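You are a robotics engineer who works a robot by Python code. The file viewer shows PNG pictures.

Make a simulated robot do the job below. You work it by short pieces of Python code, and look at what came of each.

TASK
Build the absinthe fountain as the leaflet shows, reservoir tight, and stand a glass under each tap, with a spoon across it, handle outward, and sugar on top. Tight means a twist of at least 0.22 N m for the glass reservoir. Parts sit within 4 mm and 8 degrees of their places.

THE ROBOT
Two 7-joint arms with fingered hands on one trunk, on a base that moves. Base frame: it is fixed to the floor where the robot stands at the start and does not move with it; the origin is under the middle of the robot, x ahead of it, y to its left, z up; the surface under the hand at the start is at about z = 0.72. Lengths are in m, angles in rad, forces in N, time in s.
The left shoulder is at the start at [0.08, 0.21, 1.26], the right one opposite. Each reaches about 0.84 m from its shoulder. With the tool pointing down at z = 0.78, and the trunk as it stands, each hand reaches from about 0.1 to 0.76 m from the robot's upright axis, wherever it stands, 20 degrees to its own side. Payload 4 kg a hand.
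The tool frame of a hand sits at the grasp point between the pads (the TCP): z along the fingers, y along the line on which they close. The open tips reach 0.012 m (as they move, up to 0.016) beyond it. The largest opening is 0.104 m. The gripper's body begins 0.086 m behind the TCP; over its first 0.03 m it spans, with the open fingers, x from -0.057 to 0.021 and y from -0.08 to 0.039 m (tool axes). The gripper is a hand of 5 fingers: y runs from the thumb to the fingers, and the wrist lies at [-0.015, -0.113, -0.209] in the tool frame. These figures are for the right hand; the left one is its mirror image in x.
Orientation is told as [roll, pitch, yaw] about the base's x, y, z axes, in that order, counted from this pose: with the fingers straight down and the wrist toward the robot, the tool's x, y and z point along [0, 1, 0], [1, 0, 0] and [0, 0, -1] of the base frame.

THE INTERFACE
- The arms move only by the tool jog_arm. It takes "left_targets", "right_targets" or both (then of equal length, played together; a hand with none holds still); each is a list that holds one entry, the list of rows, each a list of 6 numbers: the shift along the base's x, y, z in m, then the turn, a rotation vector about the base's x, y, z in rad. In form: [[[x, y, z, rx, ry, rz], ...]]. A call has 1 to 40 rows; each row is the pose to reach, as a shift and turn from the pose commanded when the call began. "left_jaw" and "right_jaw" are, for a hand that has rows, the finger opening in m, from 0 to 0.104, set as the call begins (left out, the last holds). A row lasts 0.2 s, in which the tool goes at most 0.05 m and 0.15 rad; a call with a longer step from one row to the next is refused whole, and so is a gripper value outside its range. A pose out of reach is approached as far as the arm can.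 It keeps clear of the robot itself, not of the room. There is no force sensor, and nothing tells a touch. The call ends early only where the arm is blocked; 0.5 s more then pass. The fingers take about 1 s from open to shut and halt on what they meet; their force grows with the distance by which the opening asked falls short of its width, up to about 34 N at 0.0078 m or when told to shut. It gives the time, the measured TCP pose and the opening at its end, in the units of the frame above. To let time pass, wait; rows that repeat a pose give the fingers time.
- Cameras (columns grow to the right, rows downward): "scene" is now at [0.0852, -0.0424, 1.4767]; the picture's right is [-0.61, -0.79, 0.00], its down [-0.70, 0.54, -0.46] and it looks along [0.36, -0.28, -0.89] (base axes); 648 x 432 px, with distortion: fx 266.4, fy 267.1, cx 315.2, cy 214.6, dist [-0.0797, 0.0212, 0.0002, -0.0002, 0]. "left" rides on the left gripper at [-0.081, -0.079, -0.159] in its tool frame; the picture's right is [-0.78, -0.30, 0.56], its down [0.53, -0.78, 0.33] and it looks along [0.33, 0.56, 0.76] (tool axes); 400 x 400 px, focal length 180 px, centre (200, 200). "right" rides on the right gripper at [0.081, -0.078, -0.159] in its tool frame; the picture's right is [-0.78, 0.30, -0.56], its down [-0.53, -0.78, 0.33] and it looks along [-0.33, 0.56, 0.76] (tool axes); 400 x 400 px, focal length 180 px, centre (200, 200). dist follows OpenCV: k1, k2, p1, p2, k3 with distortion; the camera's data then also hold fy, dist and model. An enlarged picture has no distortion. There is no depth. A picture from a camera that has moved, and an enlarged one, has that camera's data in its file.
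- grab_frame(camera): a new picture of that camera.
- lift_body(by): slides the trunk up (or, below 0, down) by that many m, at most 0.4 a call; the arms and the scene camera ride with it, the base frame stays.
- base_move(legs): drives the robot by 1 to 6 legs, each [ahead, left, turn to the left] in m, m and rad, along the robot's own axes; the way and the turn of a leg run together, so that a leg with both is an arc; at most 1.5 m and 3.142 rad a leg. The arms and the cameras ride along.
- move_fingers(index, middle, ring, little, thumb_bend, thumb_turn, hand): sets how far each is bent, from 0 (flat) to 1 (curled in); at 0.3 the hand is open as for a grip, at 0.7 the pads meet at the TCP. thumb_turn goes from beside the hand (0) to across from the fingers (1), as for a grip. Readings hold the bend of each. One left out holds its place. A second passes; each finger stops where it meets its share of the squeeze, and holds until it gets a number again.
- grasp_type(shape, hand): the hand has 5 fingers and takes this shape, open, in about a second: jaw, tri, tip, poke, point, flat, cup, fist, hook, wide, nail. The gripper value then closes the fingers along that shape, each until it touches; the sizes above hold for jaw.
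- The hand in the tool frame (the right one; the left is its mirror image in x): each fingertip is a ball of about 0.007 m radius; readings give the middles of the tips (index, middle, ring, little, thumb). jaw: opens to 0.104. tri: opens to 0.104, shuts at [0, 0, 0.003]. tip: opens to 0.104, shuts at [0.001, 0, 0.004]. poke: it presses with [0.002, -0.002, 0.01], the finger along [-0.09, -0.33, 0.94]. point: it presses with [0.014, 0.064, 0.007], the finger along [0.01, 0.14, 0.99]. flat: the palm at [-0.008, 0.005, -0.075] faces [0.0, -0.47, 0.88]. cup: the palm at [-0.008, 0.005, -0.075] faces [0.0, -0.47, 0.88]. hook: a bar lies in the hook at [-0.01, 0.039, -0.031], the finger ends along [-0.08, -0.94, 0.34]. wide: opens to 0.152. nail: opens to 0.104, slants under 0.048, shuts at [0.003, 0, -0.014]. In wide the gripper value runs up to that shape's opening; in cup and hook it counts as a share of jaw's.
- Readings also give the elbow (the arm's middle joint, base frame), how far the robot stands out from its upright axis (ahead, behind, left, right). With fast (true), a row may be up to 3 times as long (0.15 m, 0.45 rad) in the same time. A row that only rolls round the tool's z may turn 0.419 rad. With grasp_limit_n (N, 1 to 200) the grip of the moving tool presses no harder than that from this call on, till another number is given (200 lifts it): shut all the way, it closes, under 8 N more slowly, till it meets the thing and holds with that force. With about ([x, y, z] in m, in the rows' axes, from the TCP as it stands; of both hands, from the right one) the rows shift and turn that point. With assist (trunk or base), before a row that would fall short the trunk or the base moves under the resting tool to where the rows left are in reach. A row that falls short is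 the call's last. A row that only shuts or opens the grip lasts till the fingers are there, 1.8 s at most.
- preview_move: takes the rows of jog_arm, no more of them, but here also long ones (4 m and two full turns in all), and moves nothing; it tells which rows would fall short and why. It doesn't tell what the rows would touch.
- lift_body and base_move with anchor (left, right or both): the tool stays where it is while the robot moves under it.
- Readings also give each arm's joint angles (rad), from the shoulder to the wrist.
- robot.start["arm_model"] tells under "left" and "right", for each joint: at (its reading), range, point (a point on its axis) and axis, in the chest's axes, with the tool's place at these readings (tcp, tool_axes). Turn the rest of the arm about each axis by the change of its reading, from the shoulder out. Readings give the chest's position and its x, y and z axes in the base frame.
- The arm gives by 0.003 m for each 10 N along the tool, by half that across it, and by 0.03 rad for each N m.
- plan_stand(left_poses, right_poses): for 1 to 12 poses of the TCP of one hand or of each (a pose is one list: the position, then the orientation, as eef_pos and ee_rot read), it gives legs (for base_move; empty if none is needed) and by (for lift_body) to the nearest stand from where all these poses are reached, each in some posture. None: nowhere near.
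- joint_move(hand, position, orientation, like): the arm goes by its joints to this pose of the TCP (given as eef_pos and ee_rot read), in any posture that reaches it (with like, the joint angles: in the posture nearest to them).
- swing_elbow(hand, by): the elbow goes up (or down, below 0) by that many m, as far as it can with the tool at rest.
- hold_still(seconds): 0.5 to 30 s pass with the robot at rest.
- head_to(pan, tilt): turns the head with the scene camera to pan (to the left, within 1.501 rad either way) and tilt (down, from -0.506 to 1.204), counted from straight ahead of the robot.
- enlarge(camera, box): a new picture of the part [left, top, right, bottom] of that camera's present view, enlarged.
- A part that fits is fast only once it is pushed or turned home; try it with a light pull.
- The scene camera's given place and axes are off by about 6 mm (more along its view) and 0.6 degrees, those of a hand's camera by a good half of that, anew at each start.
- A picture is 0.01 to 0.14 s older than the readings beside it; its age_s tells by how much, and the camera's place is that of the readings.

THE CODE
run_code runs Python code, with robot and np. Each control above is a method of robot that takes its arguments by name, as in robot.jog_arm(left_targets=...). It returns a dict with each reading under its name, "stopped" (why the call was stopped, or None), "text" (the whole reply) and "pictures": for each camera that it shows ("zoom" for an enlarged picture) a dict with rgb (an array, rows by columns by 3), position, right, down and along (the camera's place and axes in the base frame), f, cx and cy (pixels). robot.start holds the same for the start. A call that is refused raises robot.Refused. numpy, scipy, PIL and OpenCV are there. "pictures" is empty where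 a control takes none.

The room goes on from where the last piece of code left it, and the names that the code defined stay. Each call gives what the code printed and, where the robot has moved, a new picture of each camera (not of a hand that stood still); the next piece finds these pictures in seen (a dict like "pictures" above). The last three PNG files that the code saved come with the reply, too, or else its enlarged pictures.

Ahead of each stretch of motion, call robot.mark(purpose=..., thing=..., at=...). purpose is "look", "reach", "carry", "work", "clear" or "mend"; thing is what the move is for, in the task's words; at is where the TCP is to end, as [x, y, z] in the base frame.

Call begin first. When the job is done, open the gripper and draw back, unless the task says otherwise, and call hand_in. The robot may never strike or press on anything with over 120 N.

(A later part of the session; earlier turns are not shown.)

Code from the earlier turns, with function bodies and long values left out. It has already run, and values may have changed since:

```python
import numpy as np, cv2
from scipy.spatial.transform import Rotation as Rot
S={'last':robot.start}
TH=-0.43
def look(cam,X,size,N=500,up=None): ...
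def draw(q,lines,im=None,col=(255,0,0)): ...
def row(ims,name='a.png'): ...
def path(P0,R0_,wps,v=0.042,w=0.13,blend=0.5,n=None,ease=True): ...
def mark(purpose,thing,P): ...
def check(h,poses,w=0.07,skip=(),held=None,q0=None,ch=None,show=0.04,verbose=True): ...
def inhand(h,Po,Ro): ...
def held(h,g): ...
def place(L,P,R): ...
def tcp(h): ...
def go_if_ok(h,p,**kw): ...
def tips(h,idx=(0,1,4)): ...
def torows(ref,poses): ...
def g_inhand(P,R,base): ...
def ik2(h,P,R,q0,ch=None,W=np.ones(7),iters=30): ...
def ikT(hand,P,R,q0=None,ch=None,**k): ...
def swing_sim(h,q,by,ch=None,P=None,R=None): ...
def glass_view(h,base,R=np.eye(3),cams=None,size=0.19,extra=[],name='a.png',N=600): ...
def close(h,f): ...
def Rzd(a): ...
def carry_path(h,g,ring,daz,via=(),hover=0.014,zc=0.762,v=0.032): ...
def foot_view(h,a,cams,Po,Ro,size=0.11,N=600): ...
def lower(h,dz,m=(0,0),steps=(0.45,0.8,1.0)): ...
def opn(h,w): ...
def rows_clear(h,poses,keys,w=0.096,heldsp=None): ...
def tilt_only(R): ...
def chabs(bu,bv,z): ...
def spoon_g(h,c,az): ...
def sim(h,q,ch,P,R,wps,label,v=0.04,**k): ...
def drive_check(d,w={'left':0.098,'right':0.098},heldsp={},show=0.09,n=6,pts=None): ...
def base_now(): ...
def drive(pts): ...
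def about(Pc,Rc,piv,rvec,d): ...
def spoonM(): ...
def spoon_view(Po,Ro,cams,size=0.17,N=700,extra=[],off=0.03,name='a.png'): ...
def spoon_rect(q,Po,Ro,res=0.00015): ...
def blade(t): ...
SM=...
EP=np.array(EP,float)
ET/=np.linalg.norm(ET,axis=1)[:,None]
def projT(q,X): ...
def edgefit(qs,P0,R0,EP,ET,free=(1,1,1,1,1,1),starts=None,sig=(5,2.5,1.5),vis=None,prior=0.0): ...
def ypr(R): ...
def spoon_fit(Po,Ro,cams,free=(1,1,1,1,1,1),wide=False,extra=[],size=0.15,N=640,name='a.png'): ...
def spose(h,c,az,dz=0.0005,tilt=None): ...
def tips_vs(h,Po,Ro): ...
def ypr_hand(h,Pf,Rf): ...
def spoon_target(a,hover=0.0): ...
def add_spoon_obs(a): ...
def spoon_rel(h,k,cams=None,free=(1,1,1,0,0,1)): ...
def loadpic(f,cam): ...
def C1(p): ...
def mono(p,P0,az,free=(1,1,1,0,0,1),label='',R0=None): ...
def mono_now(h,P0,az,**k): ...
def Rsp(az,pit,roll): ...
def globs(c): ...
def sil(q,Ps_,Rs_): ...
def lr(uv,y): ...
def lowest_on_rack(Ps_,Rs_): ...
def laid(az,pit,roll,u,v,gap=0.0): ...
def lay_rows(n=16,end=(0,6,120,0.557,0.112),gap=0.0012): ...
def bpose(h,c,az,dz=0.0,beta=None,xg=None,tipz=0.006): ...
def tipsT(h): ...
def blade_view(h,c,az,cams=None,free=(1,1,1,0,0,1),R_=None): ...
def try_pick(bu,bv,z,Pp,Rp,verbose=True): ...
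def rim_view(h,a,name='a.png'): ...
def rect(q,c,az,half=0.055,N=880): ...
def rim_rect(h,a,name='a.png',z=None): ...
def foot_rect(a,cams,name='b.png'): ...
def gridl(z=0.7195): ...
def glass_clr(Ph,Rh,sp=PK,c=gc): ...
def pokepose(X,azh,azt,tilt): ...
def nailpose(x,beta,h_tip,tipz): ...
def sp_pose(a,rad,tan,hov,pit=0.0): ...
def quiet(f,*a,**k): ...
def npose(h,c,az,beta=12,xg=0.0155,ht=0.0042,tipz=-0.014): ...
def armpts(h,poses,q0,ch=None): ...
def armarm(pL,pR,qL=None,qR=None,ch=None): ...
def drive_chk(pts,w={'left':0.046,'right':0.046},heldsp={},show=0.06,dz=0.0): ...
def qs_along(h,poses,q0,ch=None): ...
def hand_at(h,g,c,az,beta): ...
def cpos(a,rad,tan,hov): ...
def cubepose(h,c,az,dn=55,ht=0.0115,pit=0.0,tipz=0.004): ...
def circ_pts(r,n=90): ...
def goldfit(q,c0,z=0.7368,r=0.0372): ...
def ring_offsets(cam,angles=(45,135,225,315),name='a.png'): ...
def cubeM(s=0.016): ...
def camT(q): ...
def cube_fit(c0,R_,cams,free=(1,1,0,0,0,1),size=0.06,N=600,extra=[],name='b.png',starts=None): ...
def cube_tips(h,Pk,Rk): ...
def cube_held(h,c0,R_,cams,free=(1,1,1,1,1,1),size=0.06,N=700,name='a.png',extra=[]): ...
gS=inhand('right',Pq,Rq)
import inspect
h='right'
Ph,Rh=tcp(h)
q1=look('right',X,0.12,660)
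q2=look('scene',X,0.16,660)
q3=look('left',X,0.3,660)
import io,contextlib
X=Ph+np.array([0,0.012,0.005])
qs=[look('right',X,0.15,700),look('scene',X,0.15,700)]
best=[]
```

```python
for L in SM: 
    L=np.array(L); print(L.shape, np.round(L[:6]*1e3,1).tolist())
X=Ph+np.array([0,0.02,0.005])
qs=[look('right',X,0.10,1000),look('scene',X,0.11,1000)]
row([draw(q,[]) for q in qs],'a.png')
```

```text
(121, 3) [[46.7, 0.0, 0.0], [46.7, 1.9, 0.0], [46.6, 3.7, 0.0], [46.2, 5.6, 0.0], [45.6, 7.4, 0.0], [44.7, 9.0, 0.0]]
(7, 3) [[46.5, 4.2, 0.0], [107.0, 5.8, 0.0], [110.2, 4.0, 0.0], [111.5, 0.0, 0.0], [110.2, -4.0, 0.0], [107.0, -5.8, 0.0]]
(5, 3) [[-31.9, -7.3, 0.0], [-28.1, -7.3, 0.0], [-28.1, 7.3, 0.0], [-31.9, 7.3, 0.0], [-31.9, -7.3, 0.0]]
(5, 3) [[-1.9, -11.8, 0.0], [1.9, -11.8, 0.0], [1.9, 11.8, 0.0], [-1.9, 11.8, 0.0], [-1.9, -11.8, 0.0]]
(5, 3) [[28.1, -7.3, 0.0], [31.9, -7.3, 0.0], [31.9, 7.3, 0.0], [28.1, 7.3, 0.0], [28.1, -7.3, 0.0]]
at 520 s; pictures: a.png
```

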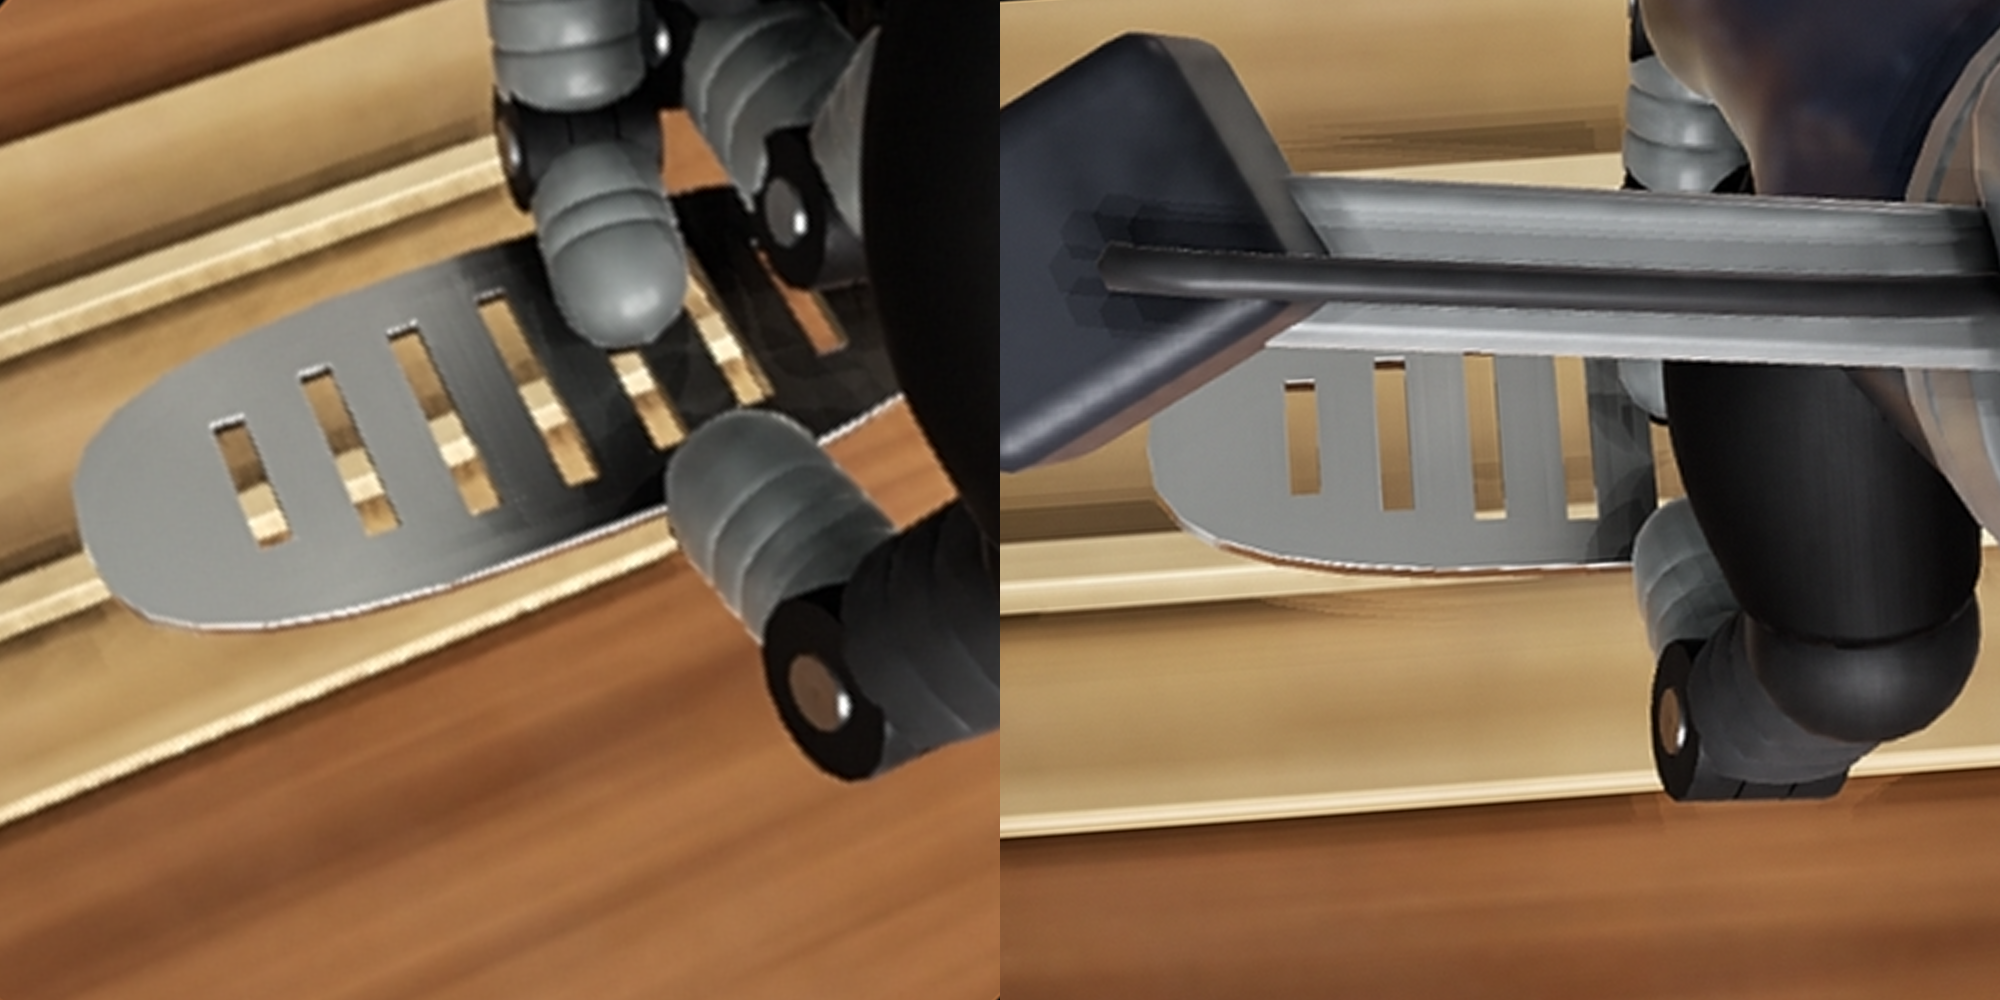

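```python
from scipy.optimize import least_squares
def prj(q,X):
    d=np.asarray(X)-q['position']; z=d@q['along']
    return np.stack([q['cx']+q['f']*(d@q['right'])/z,q['cy']+q['f']*(d@q['down'])/z],-1)
print(prj(qs[0],X),prj(qs[1],X))
obs=[(0,(-31.9,7.3),(210,428)),(0,(-28.1,7.3),(243,417)),(0,(-31.9,-7.3),(260,547)),(0,(-28.1,-7.3),(292,538)),
(0,(-1.9,11.8),(475,294)),(0,(1.9,11.8),(503,287)),(0,(-1.9,-11.8),(570,487)),(0,(1.9,-11.8),(598,480)),
(0,(28.1,-7.3),(820,353)),(0,(31.9,-7.3),(847,348)),(0,(28.1,7.3),(752,243)),
(1,(-31.9,7.3),(284,380)),(1,(-28.1,7.3),(315,379)),(1,(-31.9,-7.3),(292,496)),(1,(-28.1,-7.3),(321,494)),(1,(-1.9,-11.8),(568,520)),(1,(1.9,-11.8),(597,519))]
def pt_fit(obs,qs,x0,wt=(1,0.4)):
    def f_(x):
        R_=Rsp(*x[3:]); 
        return np.concatenate([wt[k]*(prj(qs[k],x[:3]+R_@np.r_[m,0]*1e-3)-p) for k,m,p in obs])
    s=least_squares(f_,x0,x_scale=[1e-3]*3+[1]*3); print(s.x.round(4),np.abs(s.fun).max().round(1),np.sqrt((s.fun**2).mean()).round(2)); return s.x[:3],Rsp(*s.x[3:])
for r0_ in (-30,0,30):
    Pq,Rq=pt_fit(obs,qs,np.r_[0.435,0.146,0.91,-90,0,r0_])
    _=pt_fit([o for o in obs if o[0]==0],qs,np.r_[0.435,0.146,0.91,-90,0,r0_])
print('tips in spoon axes',np.round((tipsT(h)[[0,4]]-Pq)@Rq*1e3,1))
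row([draw(q,place(SM,Pq,Rq)+tips(h,(0,4))) for q in qs],'a.png')
```

```text
[-1349.4088  2903.6075] [-1107.1869  1515.664 ]
[   0.4604   -0.0498    0.9148 -115.8137   -0.6844    3.5595] 6.5 4.15
[   0.4597   -0.049     0.9169 -115.3205   -2.3041    2.0225] 4.7 2.9
[   0.4604   -0.0498    0.9148 -115.8137   -0.6843    3.5595] 6.5 4.15
[   0.4597   -0.049     0.9169 -115.3205   -2.3041    2.0225] 4.7 2.9
[   0.461    -0.0494    0.9137 -124.9571   15.8835   53.4167] 19.9 7.0
[   0.4609   -0.0492    0.9142 -125.3764   16.3075   54.2982] 20.3 8.39
tips in spoon axes [[-133.1  -36.6  123.9]
 [-118.3  -50.7  140.2]]
at 520 s; pictures: a.png
```

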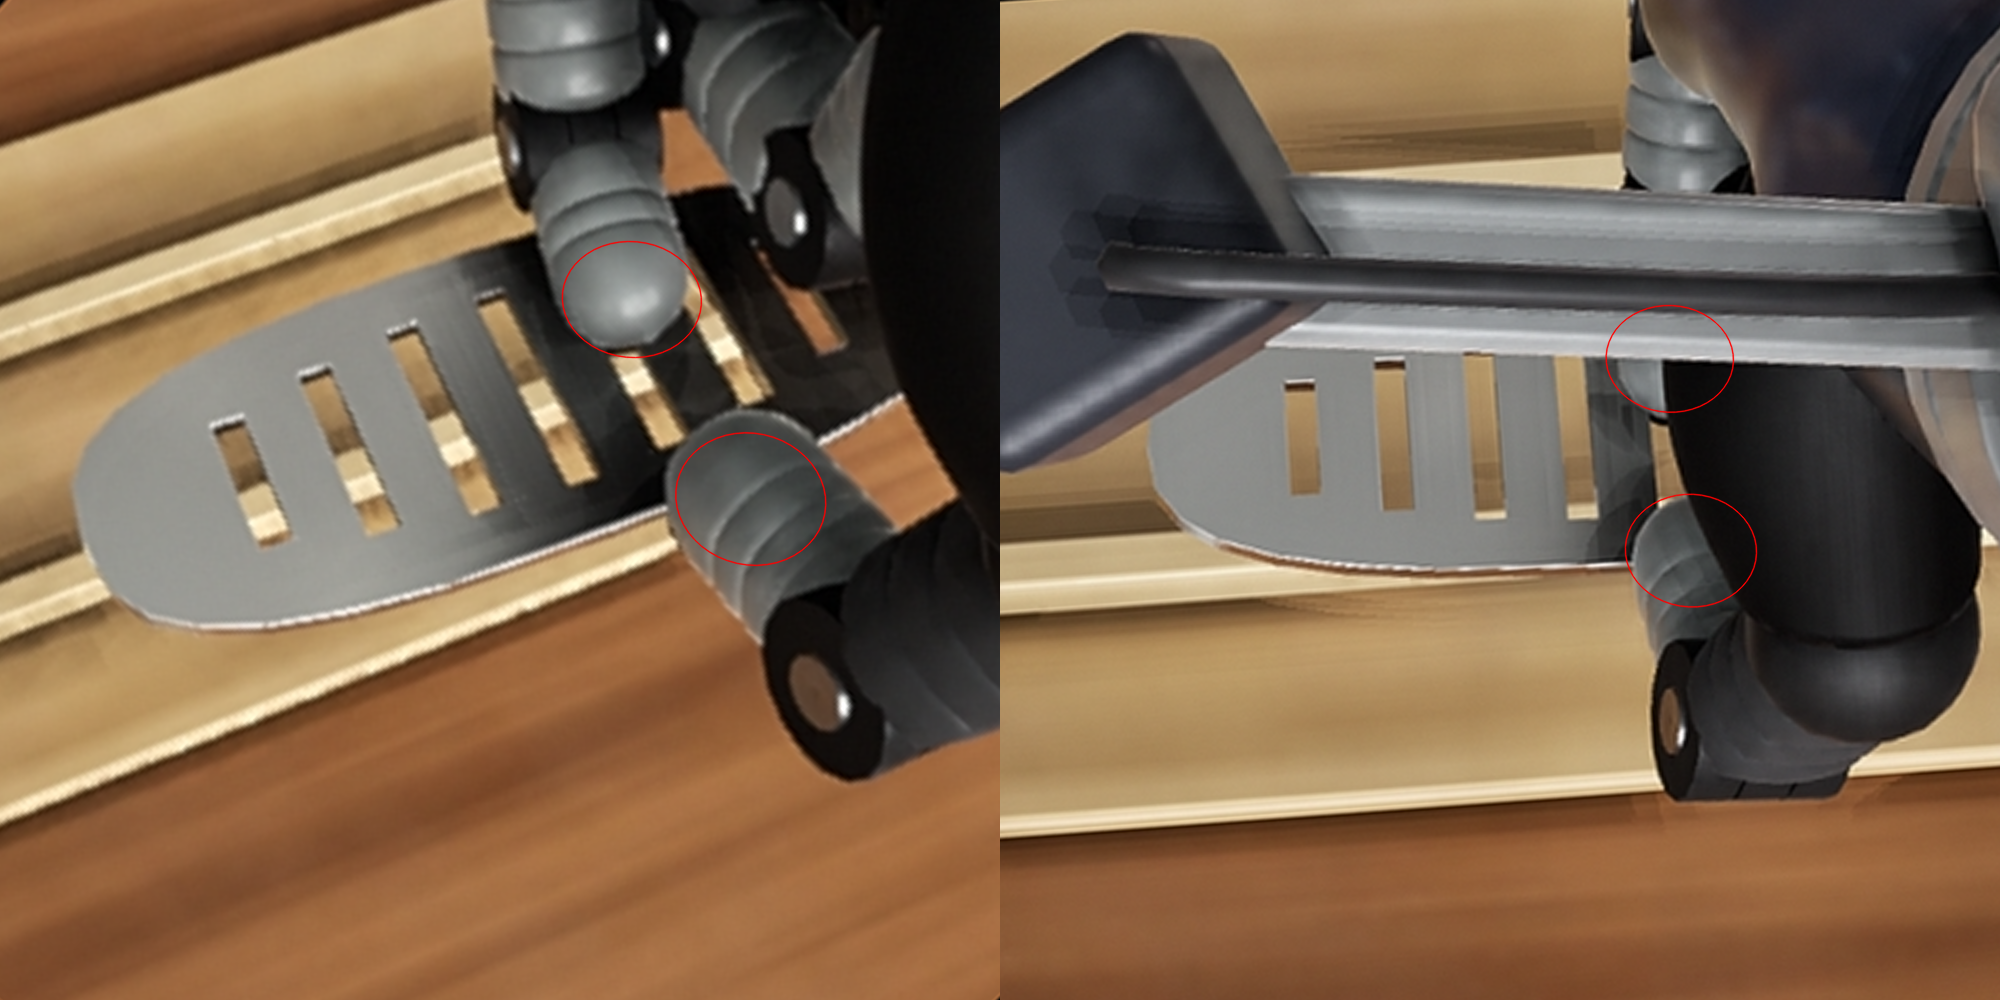

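```python
RB_=Rot.from_rotvec([0,0,TH]).as_matrix()
def prj(q,X):
    d=np.asarray(X)@RB_.T-q['position']; z=d@q['along']
    return np.stack([q['cx']+q['f']*(d@q['right'])/z,q['cy']+q['f']*(d@q['down'])/z],-1)
print(prj(qs[0],X),prj(qs[1],X))
_=pt_fit([o for o in obs if o[0]==0],qs,np.r_[0.435,0.146,0.91,-90,0,0])
Pq,Rq=pt_fit(obs,qs,np.r_[0.435,0.146,0.91,-90,0,0])
print('tips in spoon axes',np.round((tipsT(h)[[0,4]]-Pq)@Rq*1e3,1))
row([draw(q,place(SM,Pq,Rq)+tips(h,(0,4))) for q in qs],'a.png')
```

```text
[500. 500.] [500. 500.]
[  0.4383   0.1471   0.9169 -90.6833  -2.3041   2.0225] 4.7 2.9
[  0.4393   0.1466   0.9148 -91.1765  -0.6844   3.5595] 6.5 4.15
tips in spoon axes [[ 11.5   3.2   5.2]
 [ 11.8 -22.6   9.2]]
at 520 s; pictures: a.png
```

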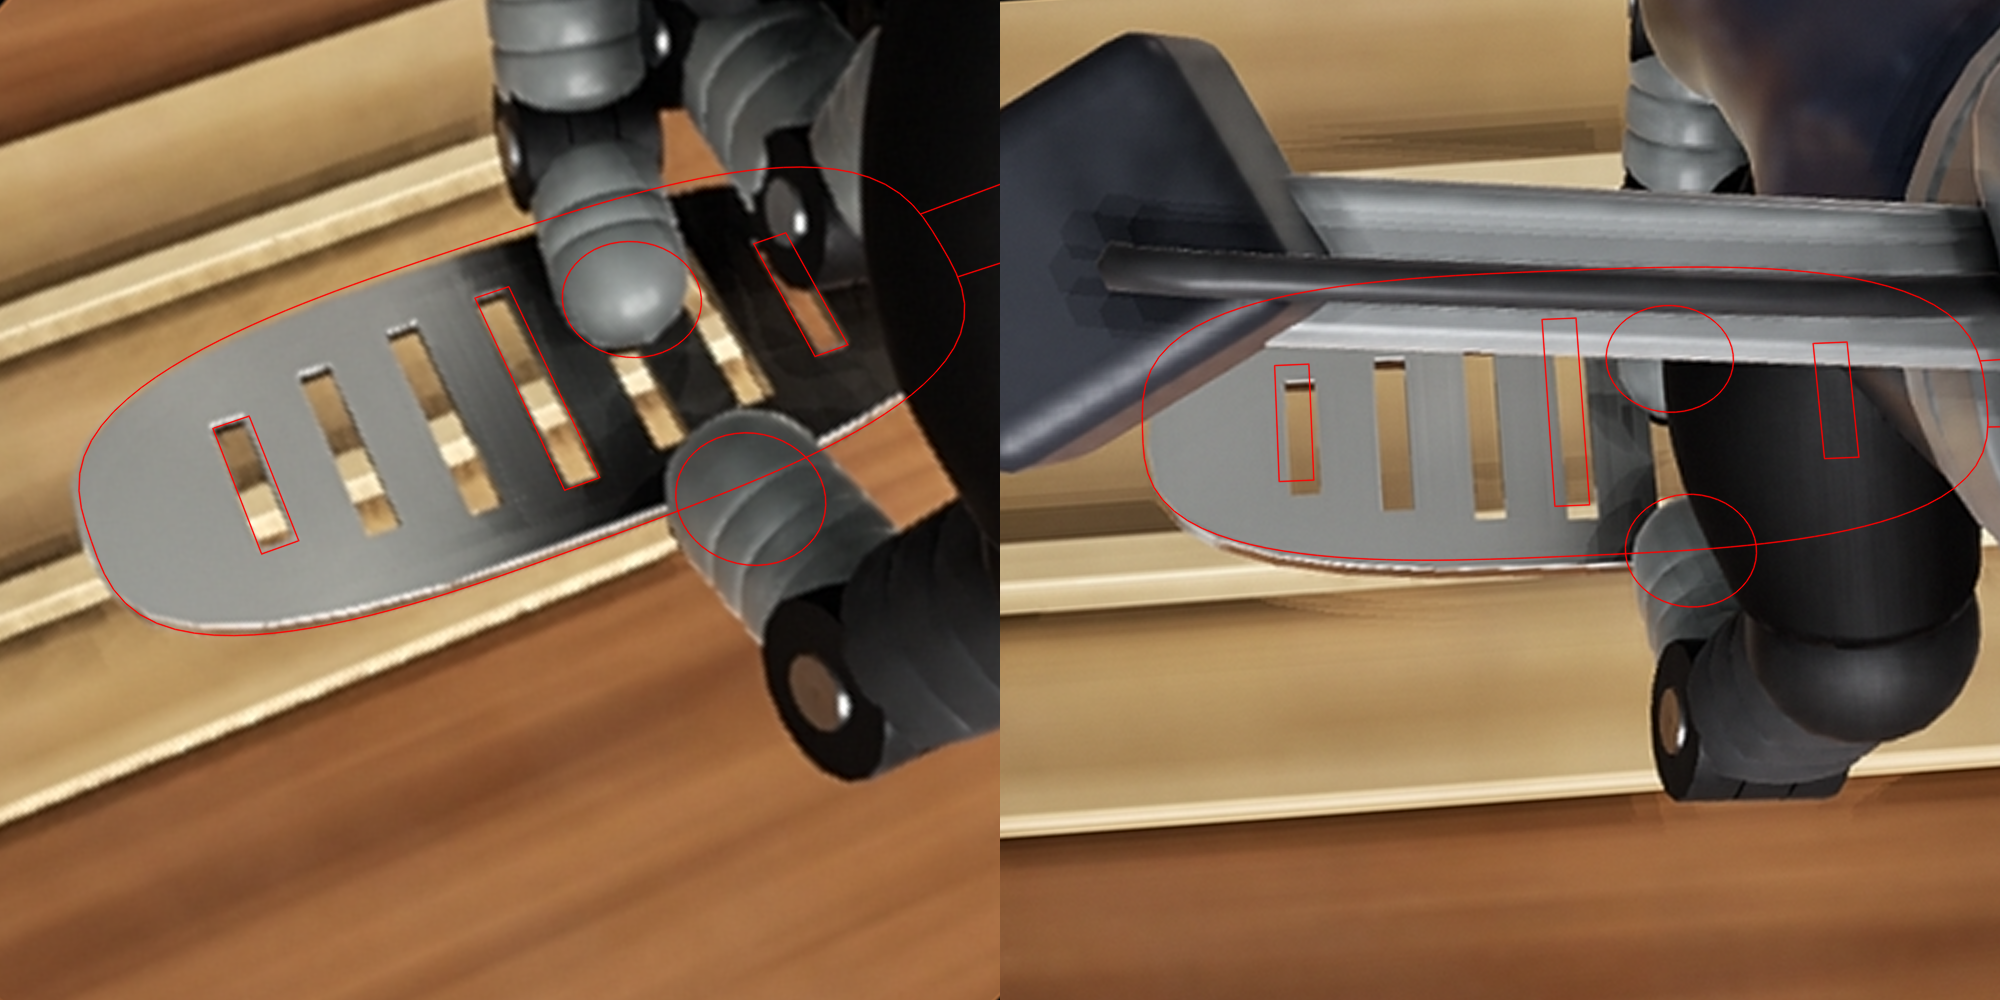

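```python
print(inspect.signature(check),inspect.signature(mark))
gS=inhand(h,Pq,Rq) if 'h' in inspect.signature(inhand).parameters else None
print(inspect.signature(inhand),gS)
Pc,Rc=tcp(h)
Pd=Pc+np.array([-0.012,0.02,-0.186])
p=path(Pc,Rc,[(Pd,Rc)],v=0.032)
print(len(p),[np.round(x[0],3) for x in p])
print(check(h,p,0.03))
print(robot.preview_move(right_targets=[torows(tcp(h),p)])['text'])
q=look('scene',np.array([0.45,0.12,0.72]),0.5,900)
row([draw(q,place(SM,Pq+Pd-Pc,Rq))],'a.png')
```

```text
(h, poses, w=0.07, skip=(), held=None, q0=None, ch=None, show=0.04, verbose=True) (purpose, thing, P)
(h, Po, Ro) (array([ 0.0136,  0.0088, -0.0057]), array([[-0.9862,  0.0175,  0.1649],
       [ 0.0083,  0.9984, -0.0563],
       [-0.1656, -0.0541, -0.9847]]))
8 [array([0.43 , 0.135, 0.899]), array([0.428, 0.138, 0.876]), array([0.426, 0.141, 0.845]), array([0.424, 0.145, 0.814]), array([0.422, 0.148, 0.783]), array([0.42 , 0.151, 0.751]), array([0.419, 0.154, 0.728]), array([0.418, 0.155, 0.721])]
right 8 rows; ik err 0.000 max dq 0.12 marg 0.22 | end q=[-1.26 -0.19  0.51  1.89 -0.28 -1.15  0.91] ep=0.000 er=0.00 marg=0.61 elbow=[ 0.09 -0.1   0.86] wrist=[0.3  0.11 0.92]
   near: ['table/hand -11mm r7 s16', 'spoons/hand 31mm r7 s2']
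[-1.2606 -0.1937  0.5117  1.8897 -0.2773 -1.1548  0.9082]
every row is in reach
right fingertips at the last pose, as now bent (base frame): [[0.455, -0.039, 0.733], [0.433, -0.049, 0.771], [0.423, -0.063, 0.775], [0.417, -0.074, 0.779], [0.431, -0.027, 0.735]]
at 520 s; pictures: scene, a.png
```

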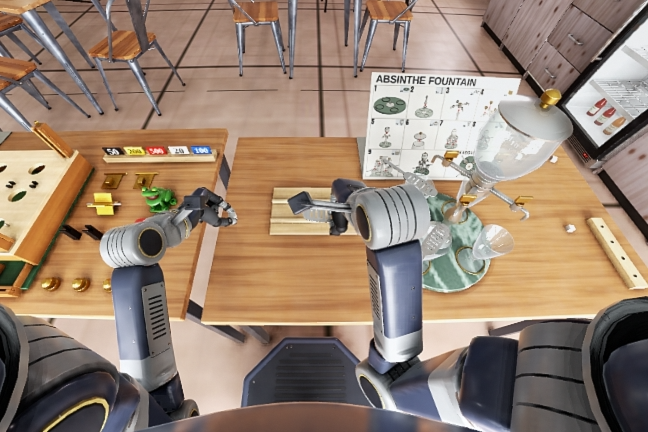

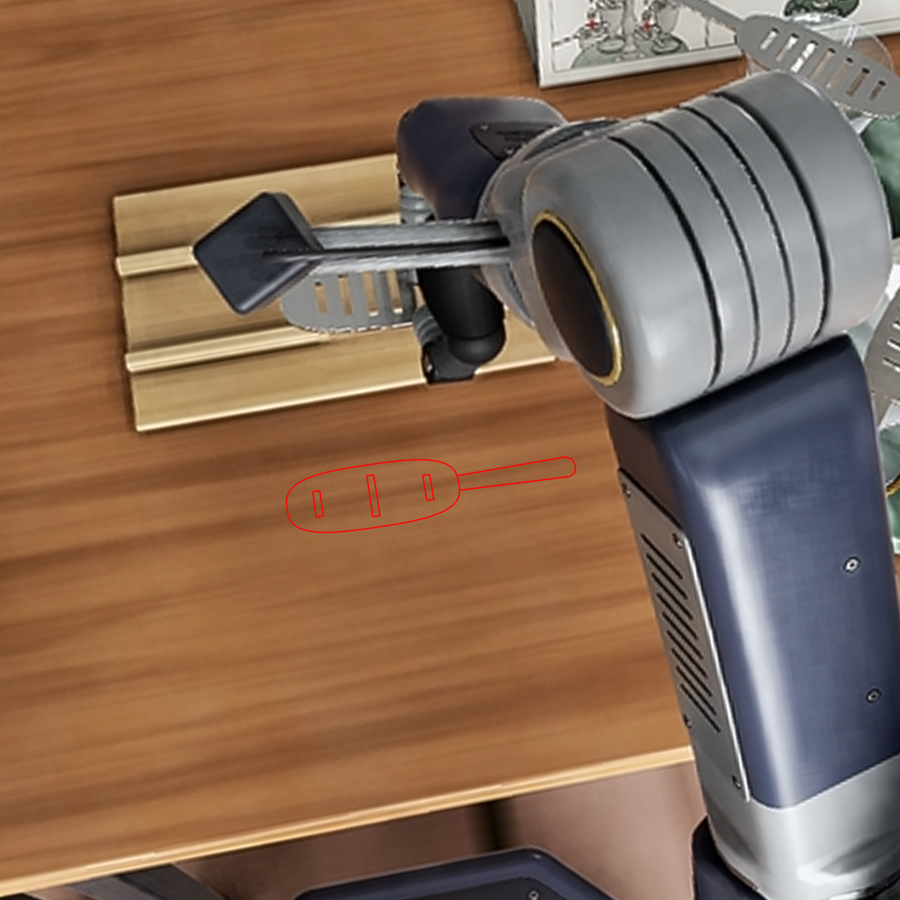

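```python
Pd=Pc+np.array([-0.012,0.02,-0.190])
p=path(Pc,Rc,[(Pd,Rc)],v=0.03)
mark('mend','spoon',Pd)
r=go_if_ok(h,p)
print(tipsT(h)[[0,4]])
Pq,Rq=held(h,gS) if 'g' in inspect.signature(held).parameters else (None,None)
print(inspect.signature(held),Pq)
X=tcp(h)[0]+np.array([0,0.0,0.005])
qs=[look('right',X,0.14,900),look('scene',X,0.2,900)]
row([draw(q,place(SM,Pq,Rq)+tips(h,(0,4))) for q in qs],'a.png')
```

```text
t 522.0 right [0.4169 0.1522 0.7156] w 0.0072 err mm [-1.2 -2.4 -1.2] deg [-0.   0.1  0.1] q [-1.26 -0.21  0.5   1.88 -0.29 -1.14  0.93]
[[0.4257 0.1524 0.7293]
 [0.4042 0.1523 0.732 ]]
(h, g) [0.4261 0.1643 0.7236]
at 522 s; pictures: scene, right, a.png
```

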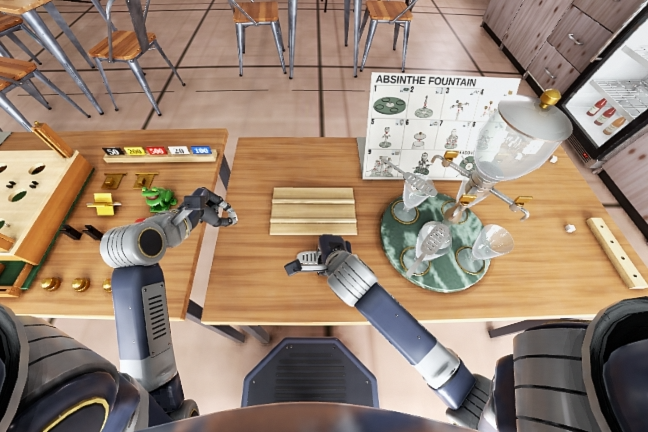

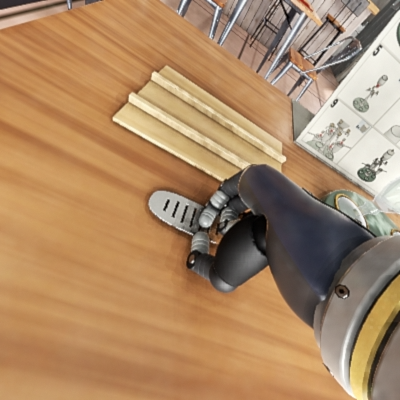

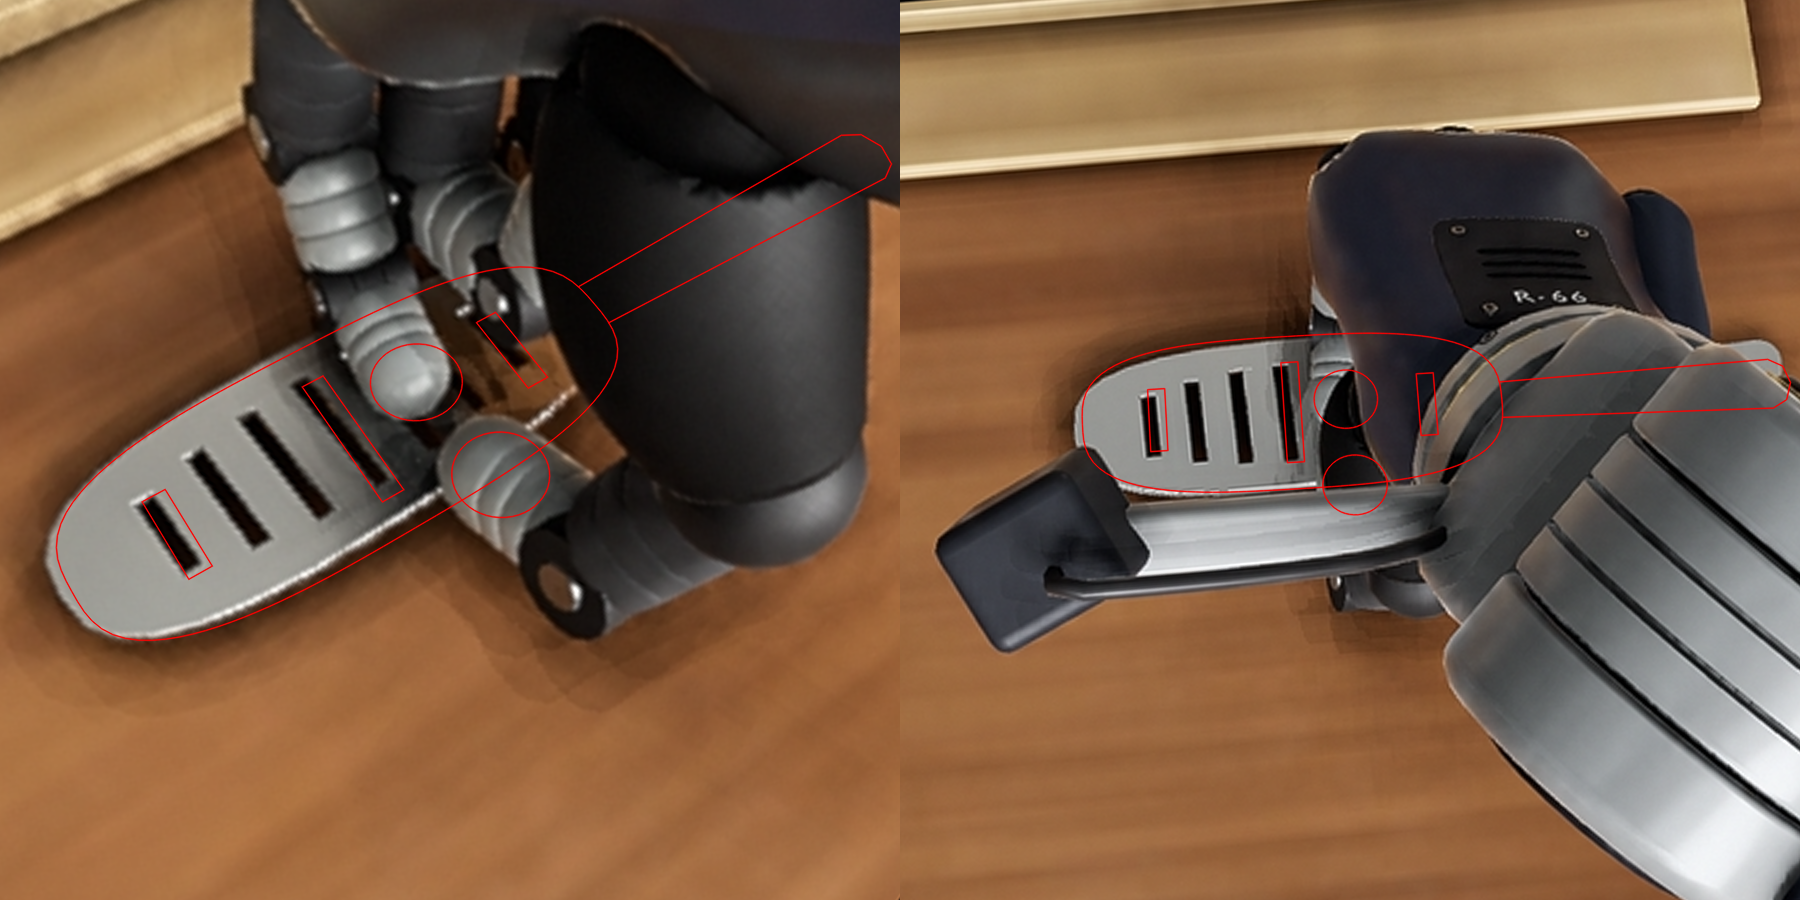

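```python
r=opn(h,0.046)
print(np.array(r['right_fingertips'])[[0,4]],tipsT(h)[[0,4]])
Pq,Rq=blade_view(h,np.array([0.426,0.166,0.722]),-89.5,cams=('right','scene'),free=(1,1,0,0,0,1))
```

```text
t 523.3 right [0.4167 0.1524 0.7153] w 0.0472 err mm [-1.5 -2.1 -1.5] deg [0.  0.  0.1] q [-1.26 -0.21  0.49  1.88 -0.29 -1.14  0.93]
[[ 0.0012  0.0339 -0.0141]
 [ 0.0007 -0.0306 -0.0147]] [[0.4505 0.1501 0.7295]
 [0.386  0.1513 0.7297]]
edgefit score 0.14 dP mm [-2.2  0.3  0. ]
spoon [0.4238 0.1663 0.722 ] yaw,handle-up,roll [-88.6   0.    0. ]
tips in spoon axes mm [[16.8, 26.3, 7.5], [14.0, -38.1, 7.7]] mid [15.4 -5.9  7.6]
at 524 s; pictures: scene, right, b.png
```

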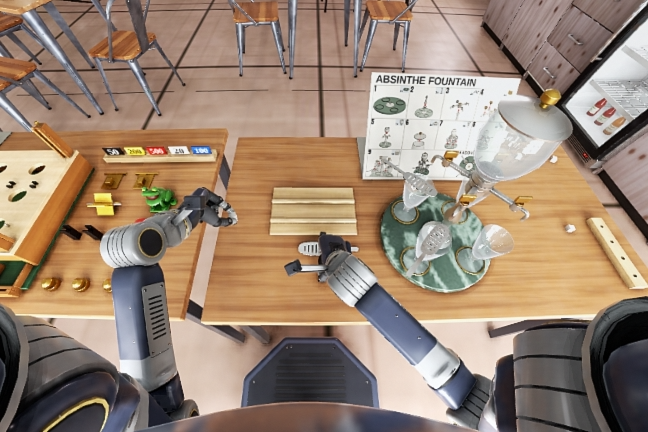

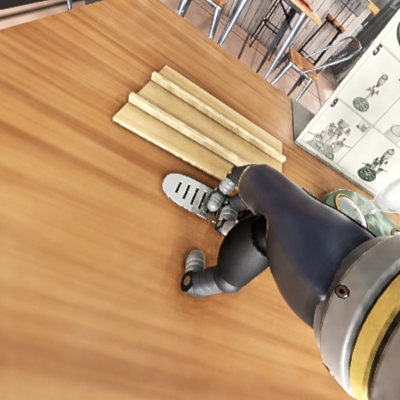

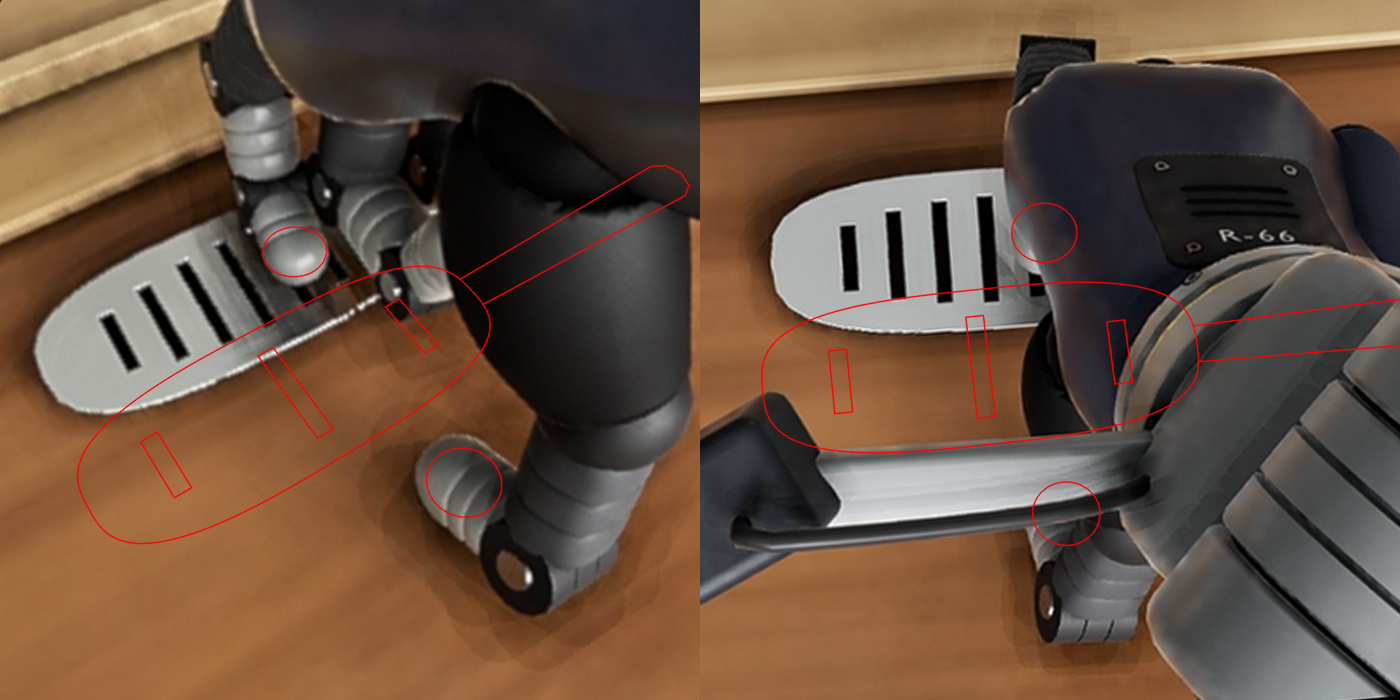

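```python
Pq,Rq=blade_view(h,np.array([0.4505,0.163,0.722]),-89.5,cams=('right','scene'),free=(1,1,1,1,1,1))
X=tipsT(h)[0]
qs=[look('right',X,0.06,900),look('scene',X,0.09,900)]
row([draw(q,tips(h,(0,4))) for q in qs],'a.png')
```

```text
edgefit score 0.60 dP mm [-3.1 -0.7  8.6]
spoon [0.4474 0.1623 0.7306] yaw,handle-up,roll [-89.5  -2.4   5.3]
tips in spoon axes mm [[12.2, 2.9, -0.9], [10.5, -61.3, 5.2]] mid [ 11.4 -29.2   2.2]
at 524 s; pictures: b.png, a.png
```

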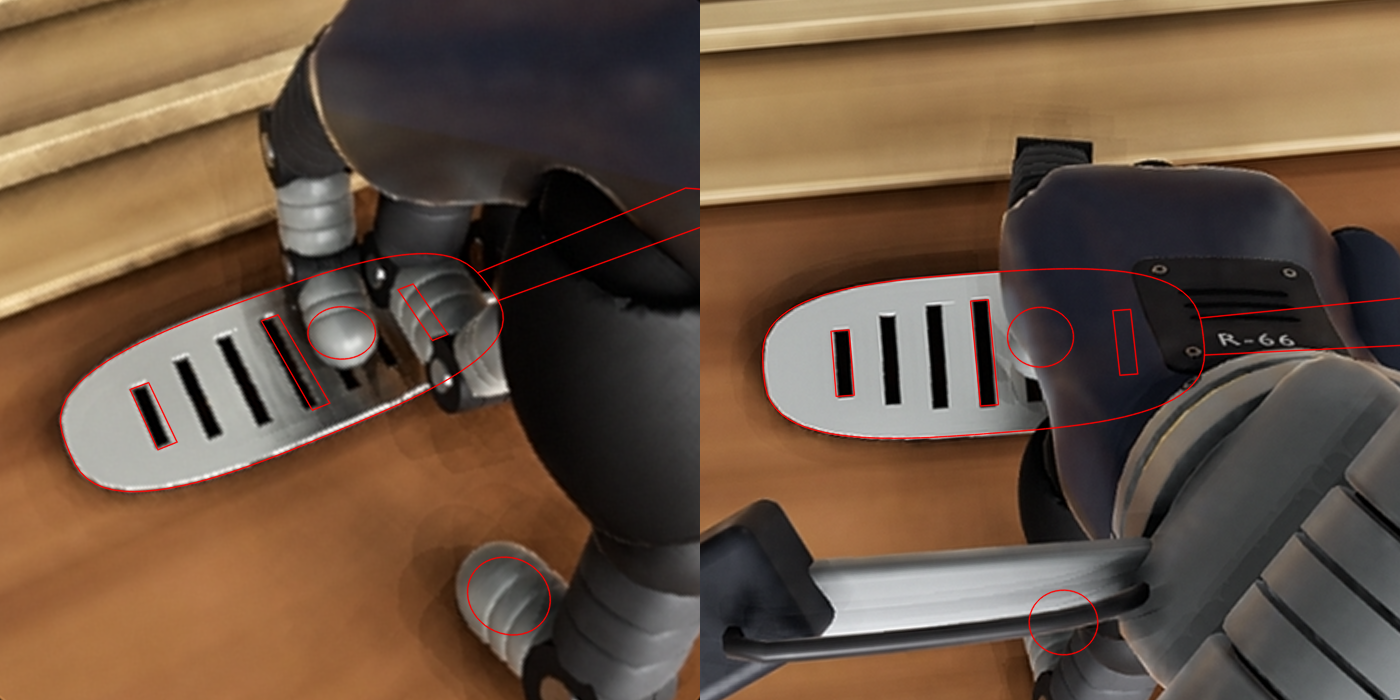

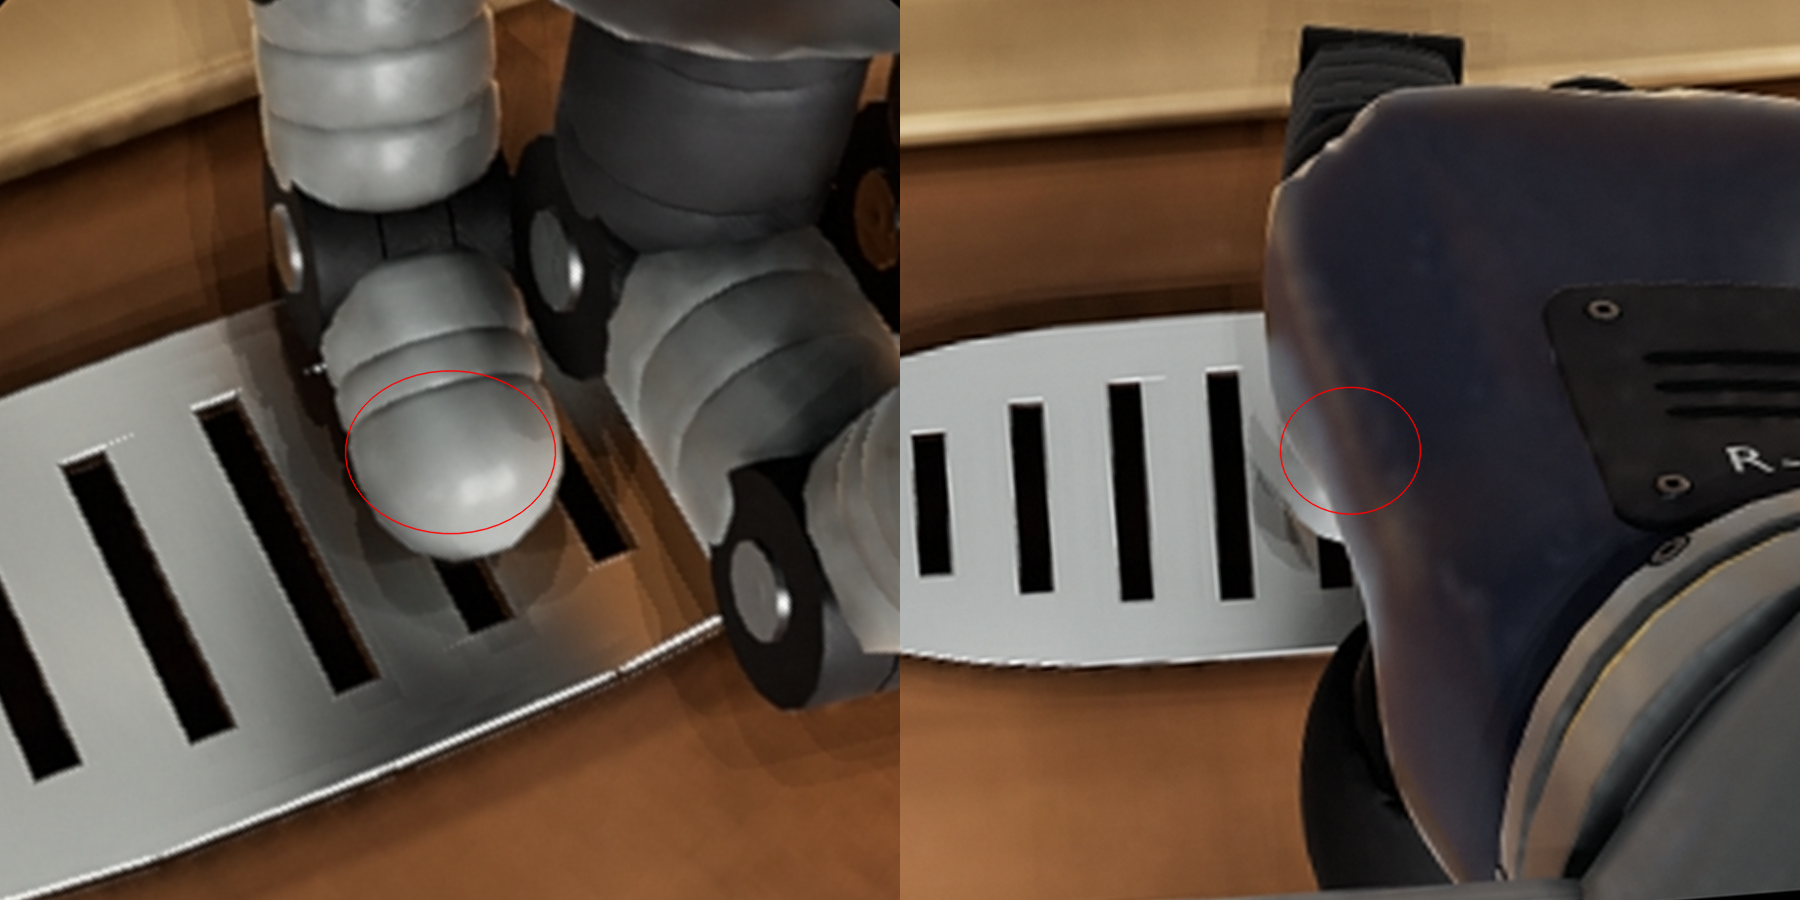

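```python
Pq0,Rq0=blade_view(h,np.array([0.4505,0.163,0.722]),-89.5,cams=('right',),free=(1,1,0,0,0,1))
mark('mend','spoon',tcp(h)[0]+[0,0,0.012])
r=lower(h,-0.013,(0.002,0))
print(np.array(r['right_fingertips'])[[0,4]],tipsT(h)[[0,4]])
X=Pq0
qs=[look('right',X,0.14,900),look('scene',X,0.2,900)]
row([draw(q,place(SM,Pq0,Rq0)+tips(h,(0,4))) for q in qs],'a.png')
```

```text
edgefit score 0.43 dP mm [ 1.5 -1.   0. ]
spoon [0.452 0.162 0.722] yaw,handle-up,roll [-93.8   0.    0. ]
tips in spoon axes mm [[11.9, -0.7, 7.5], [15.0, -65.1, 7.7]] mid [ 13.5 -32.9   7.6]
t 524.5 right [0.4192 0.153  0.7276] w 0.0457 err mm [-0.9 -1.5 -2.2] deg [-0.   0.   0.1] q [-1.25 -0.19  0.5   1.92 -0.28 -1.18  0.89]
[[ 0.0013  0.03   -0.0141]
 [ 0.0007 -0.0306 -0.0147]] [[0.4491 0.151  0.7418]
 [0.3885 0.152  0.742 ]]
at 525 s; pictures: scene, right, b.png, a.png
```

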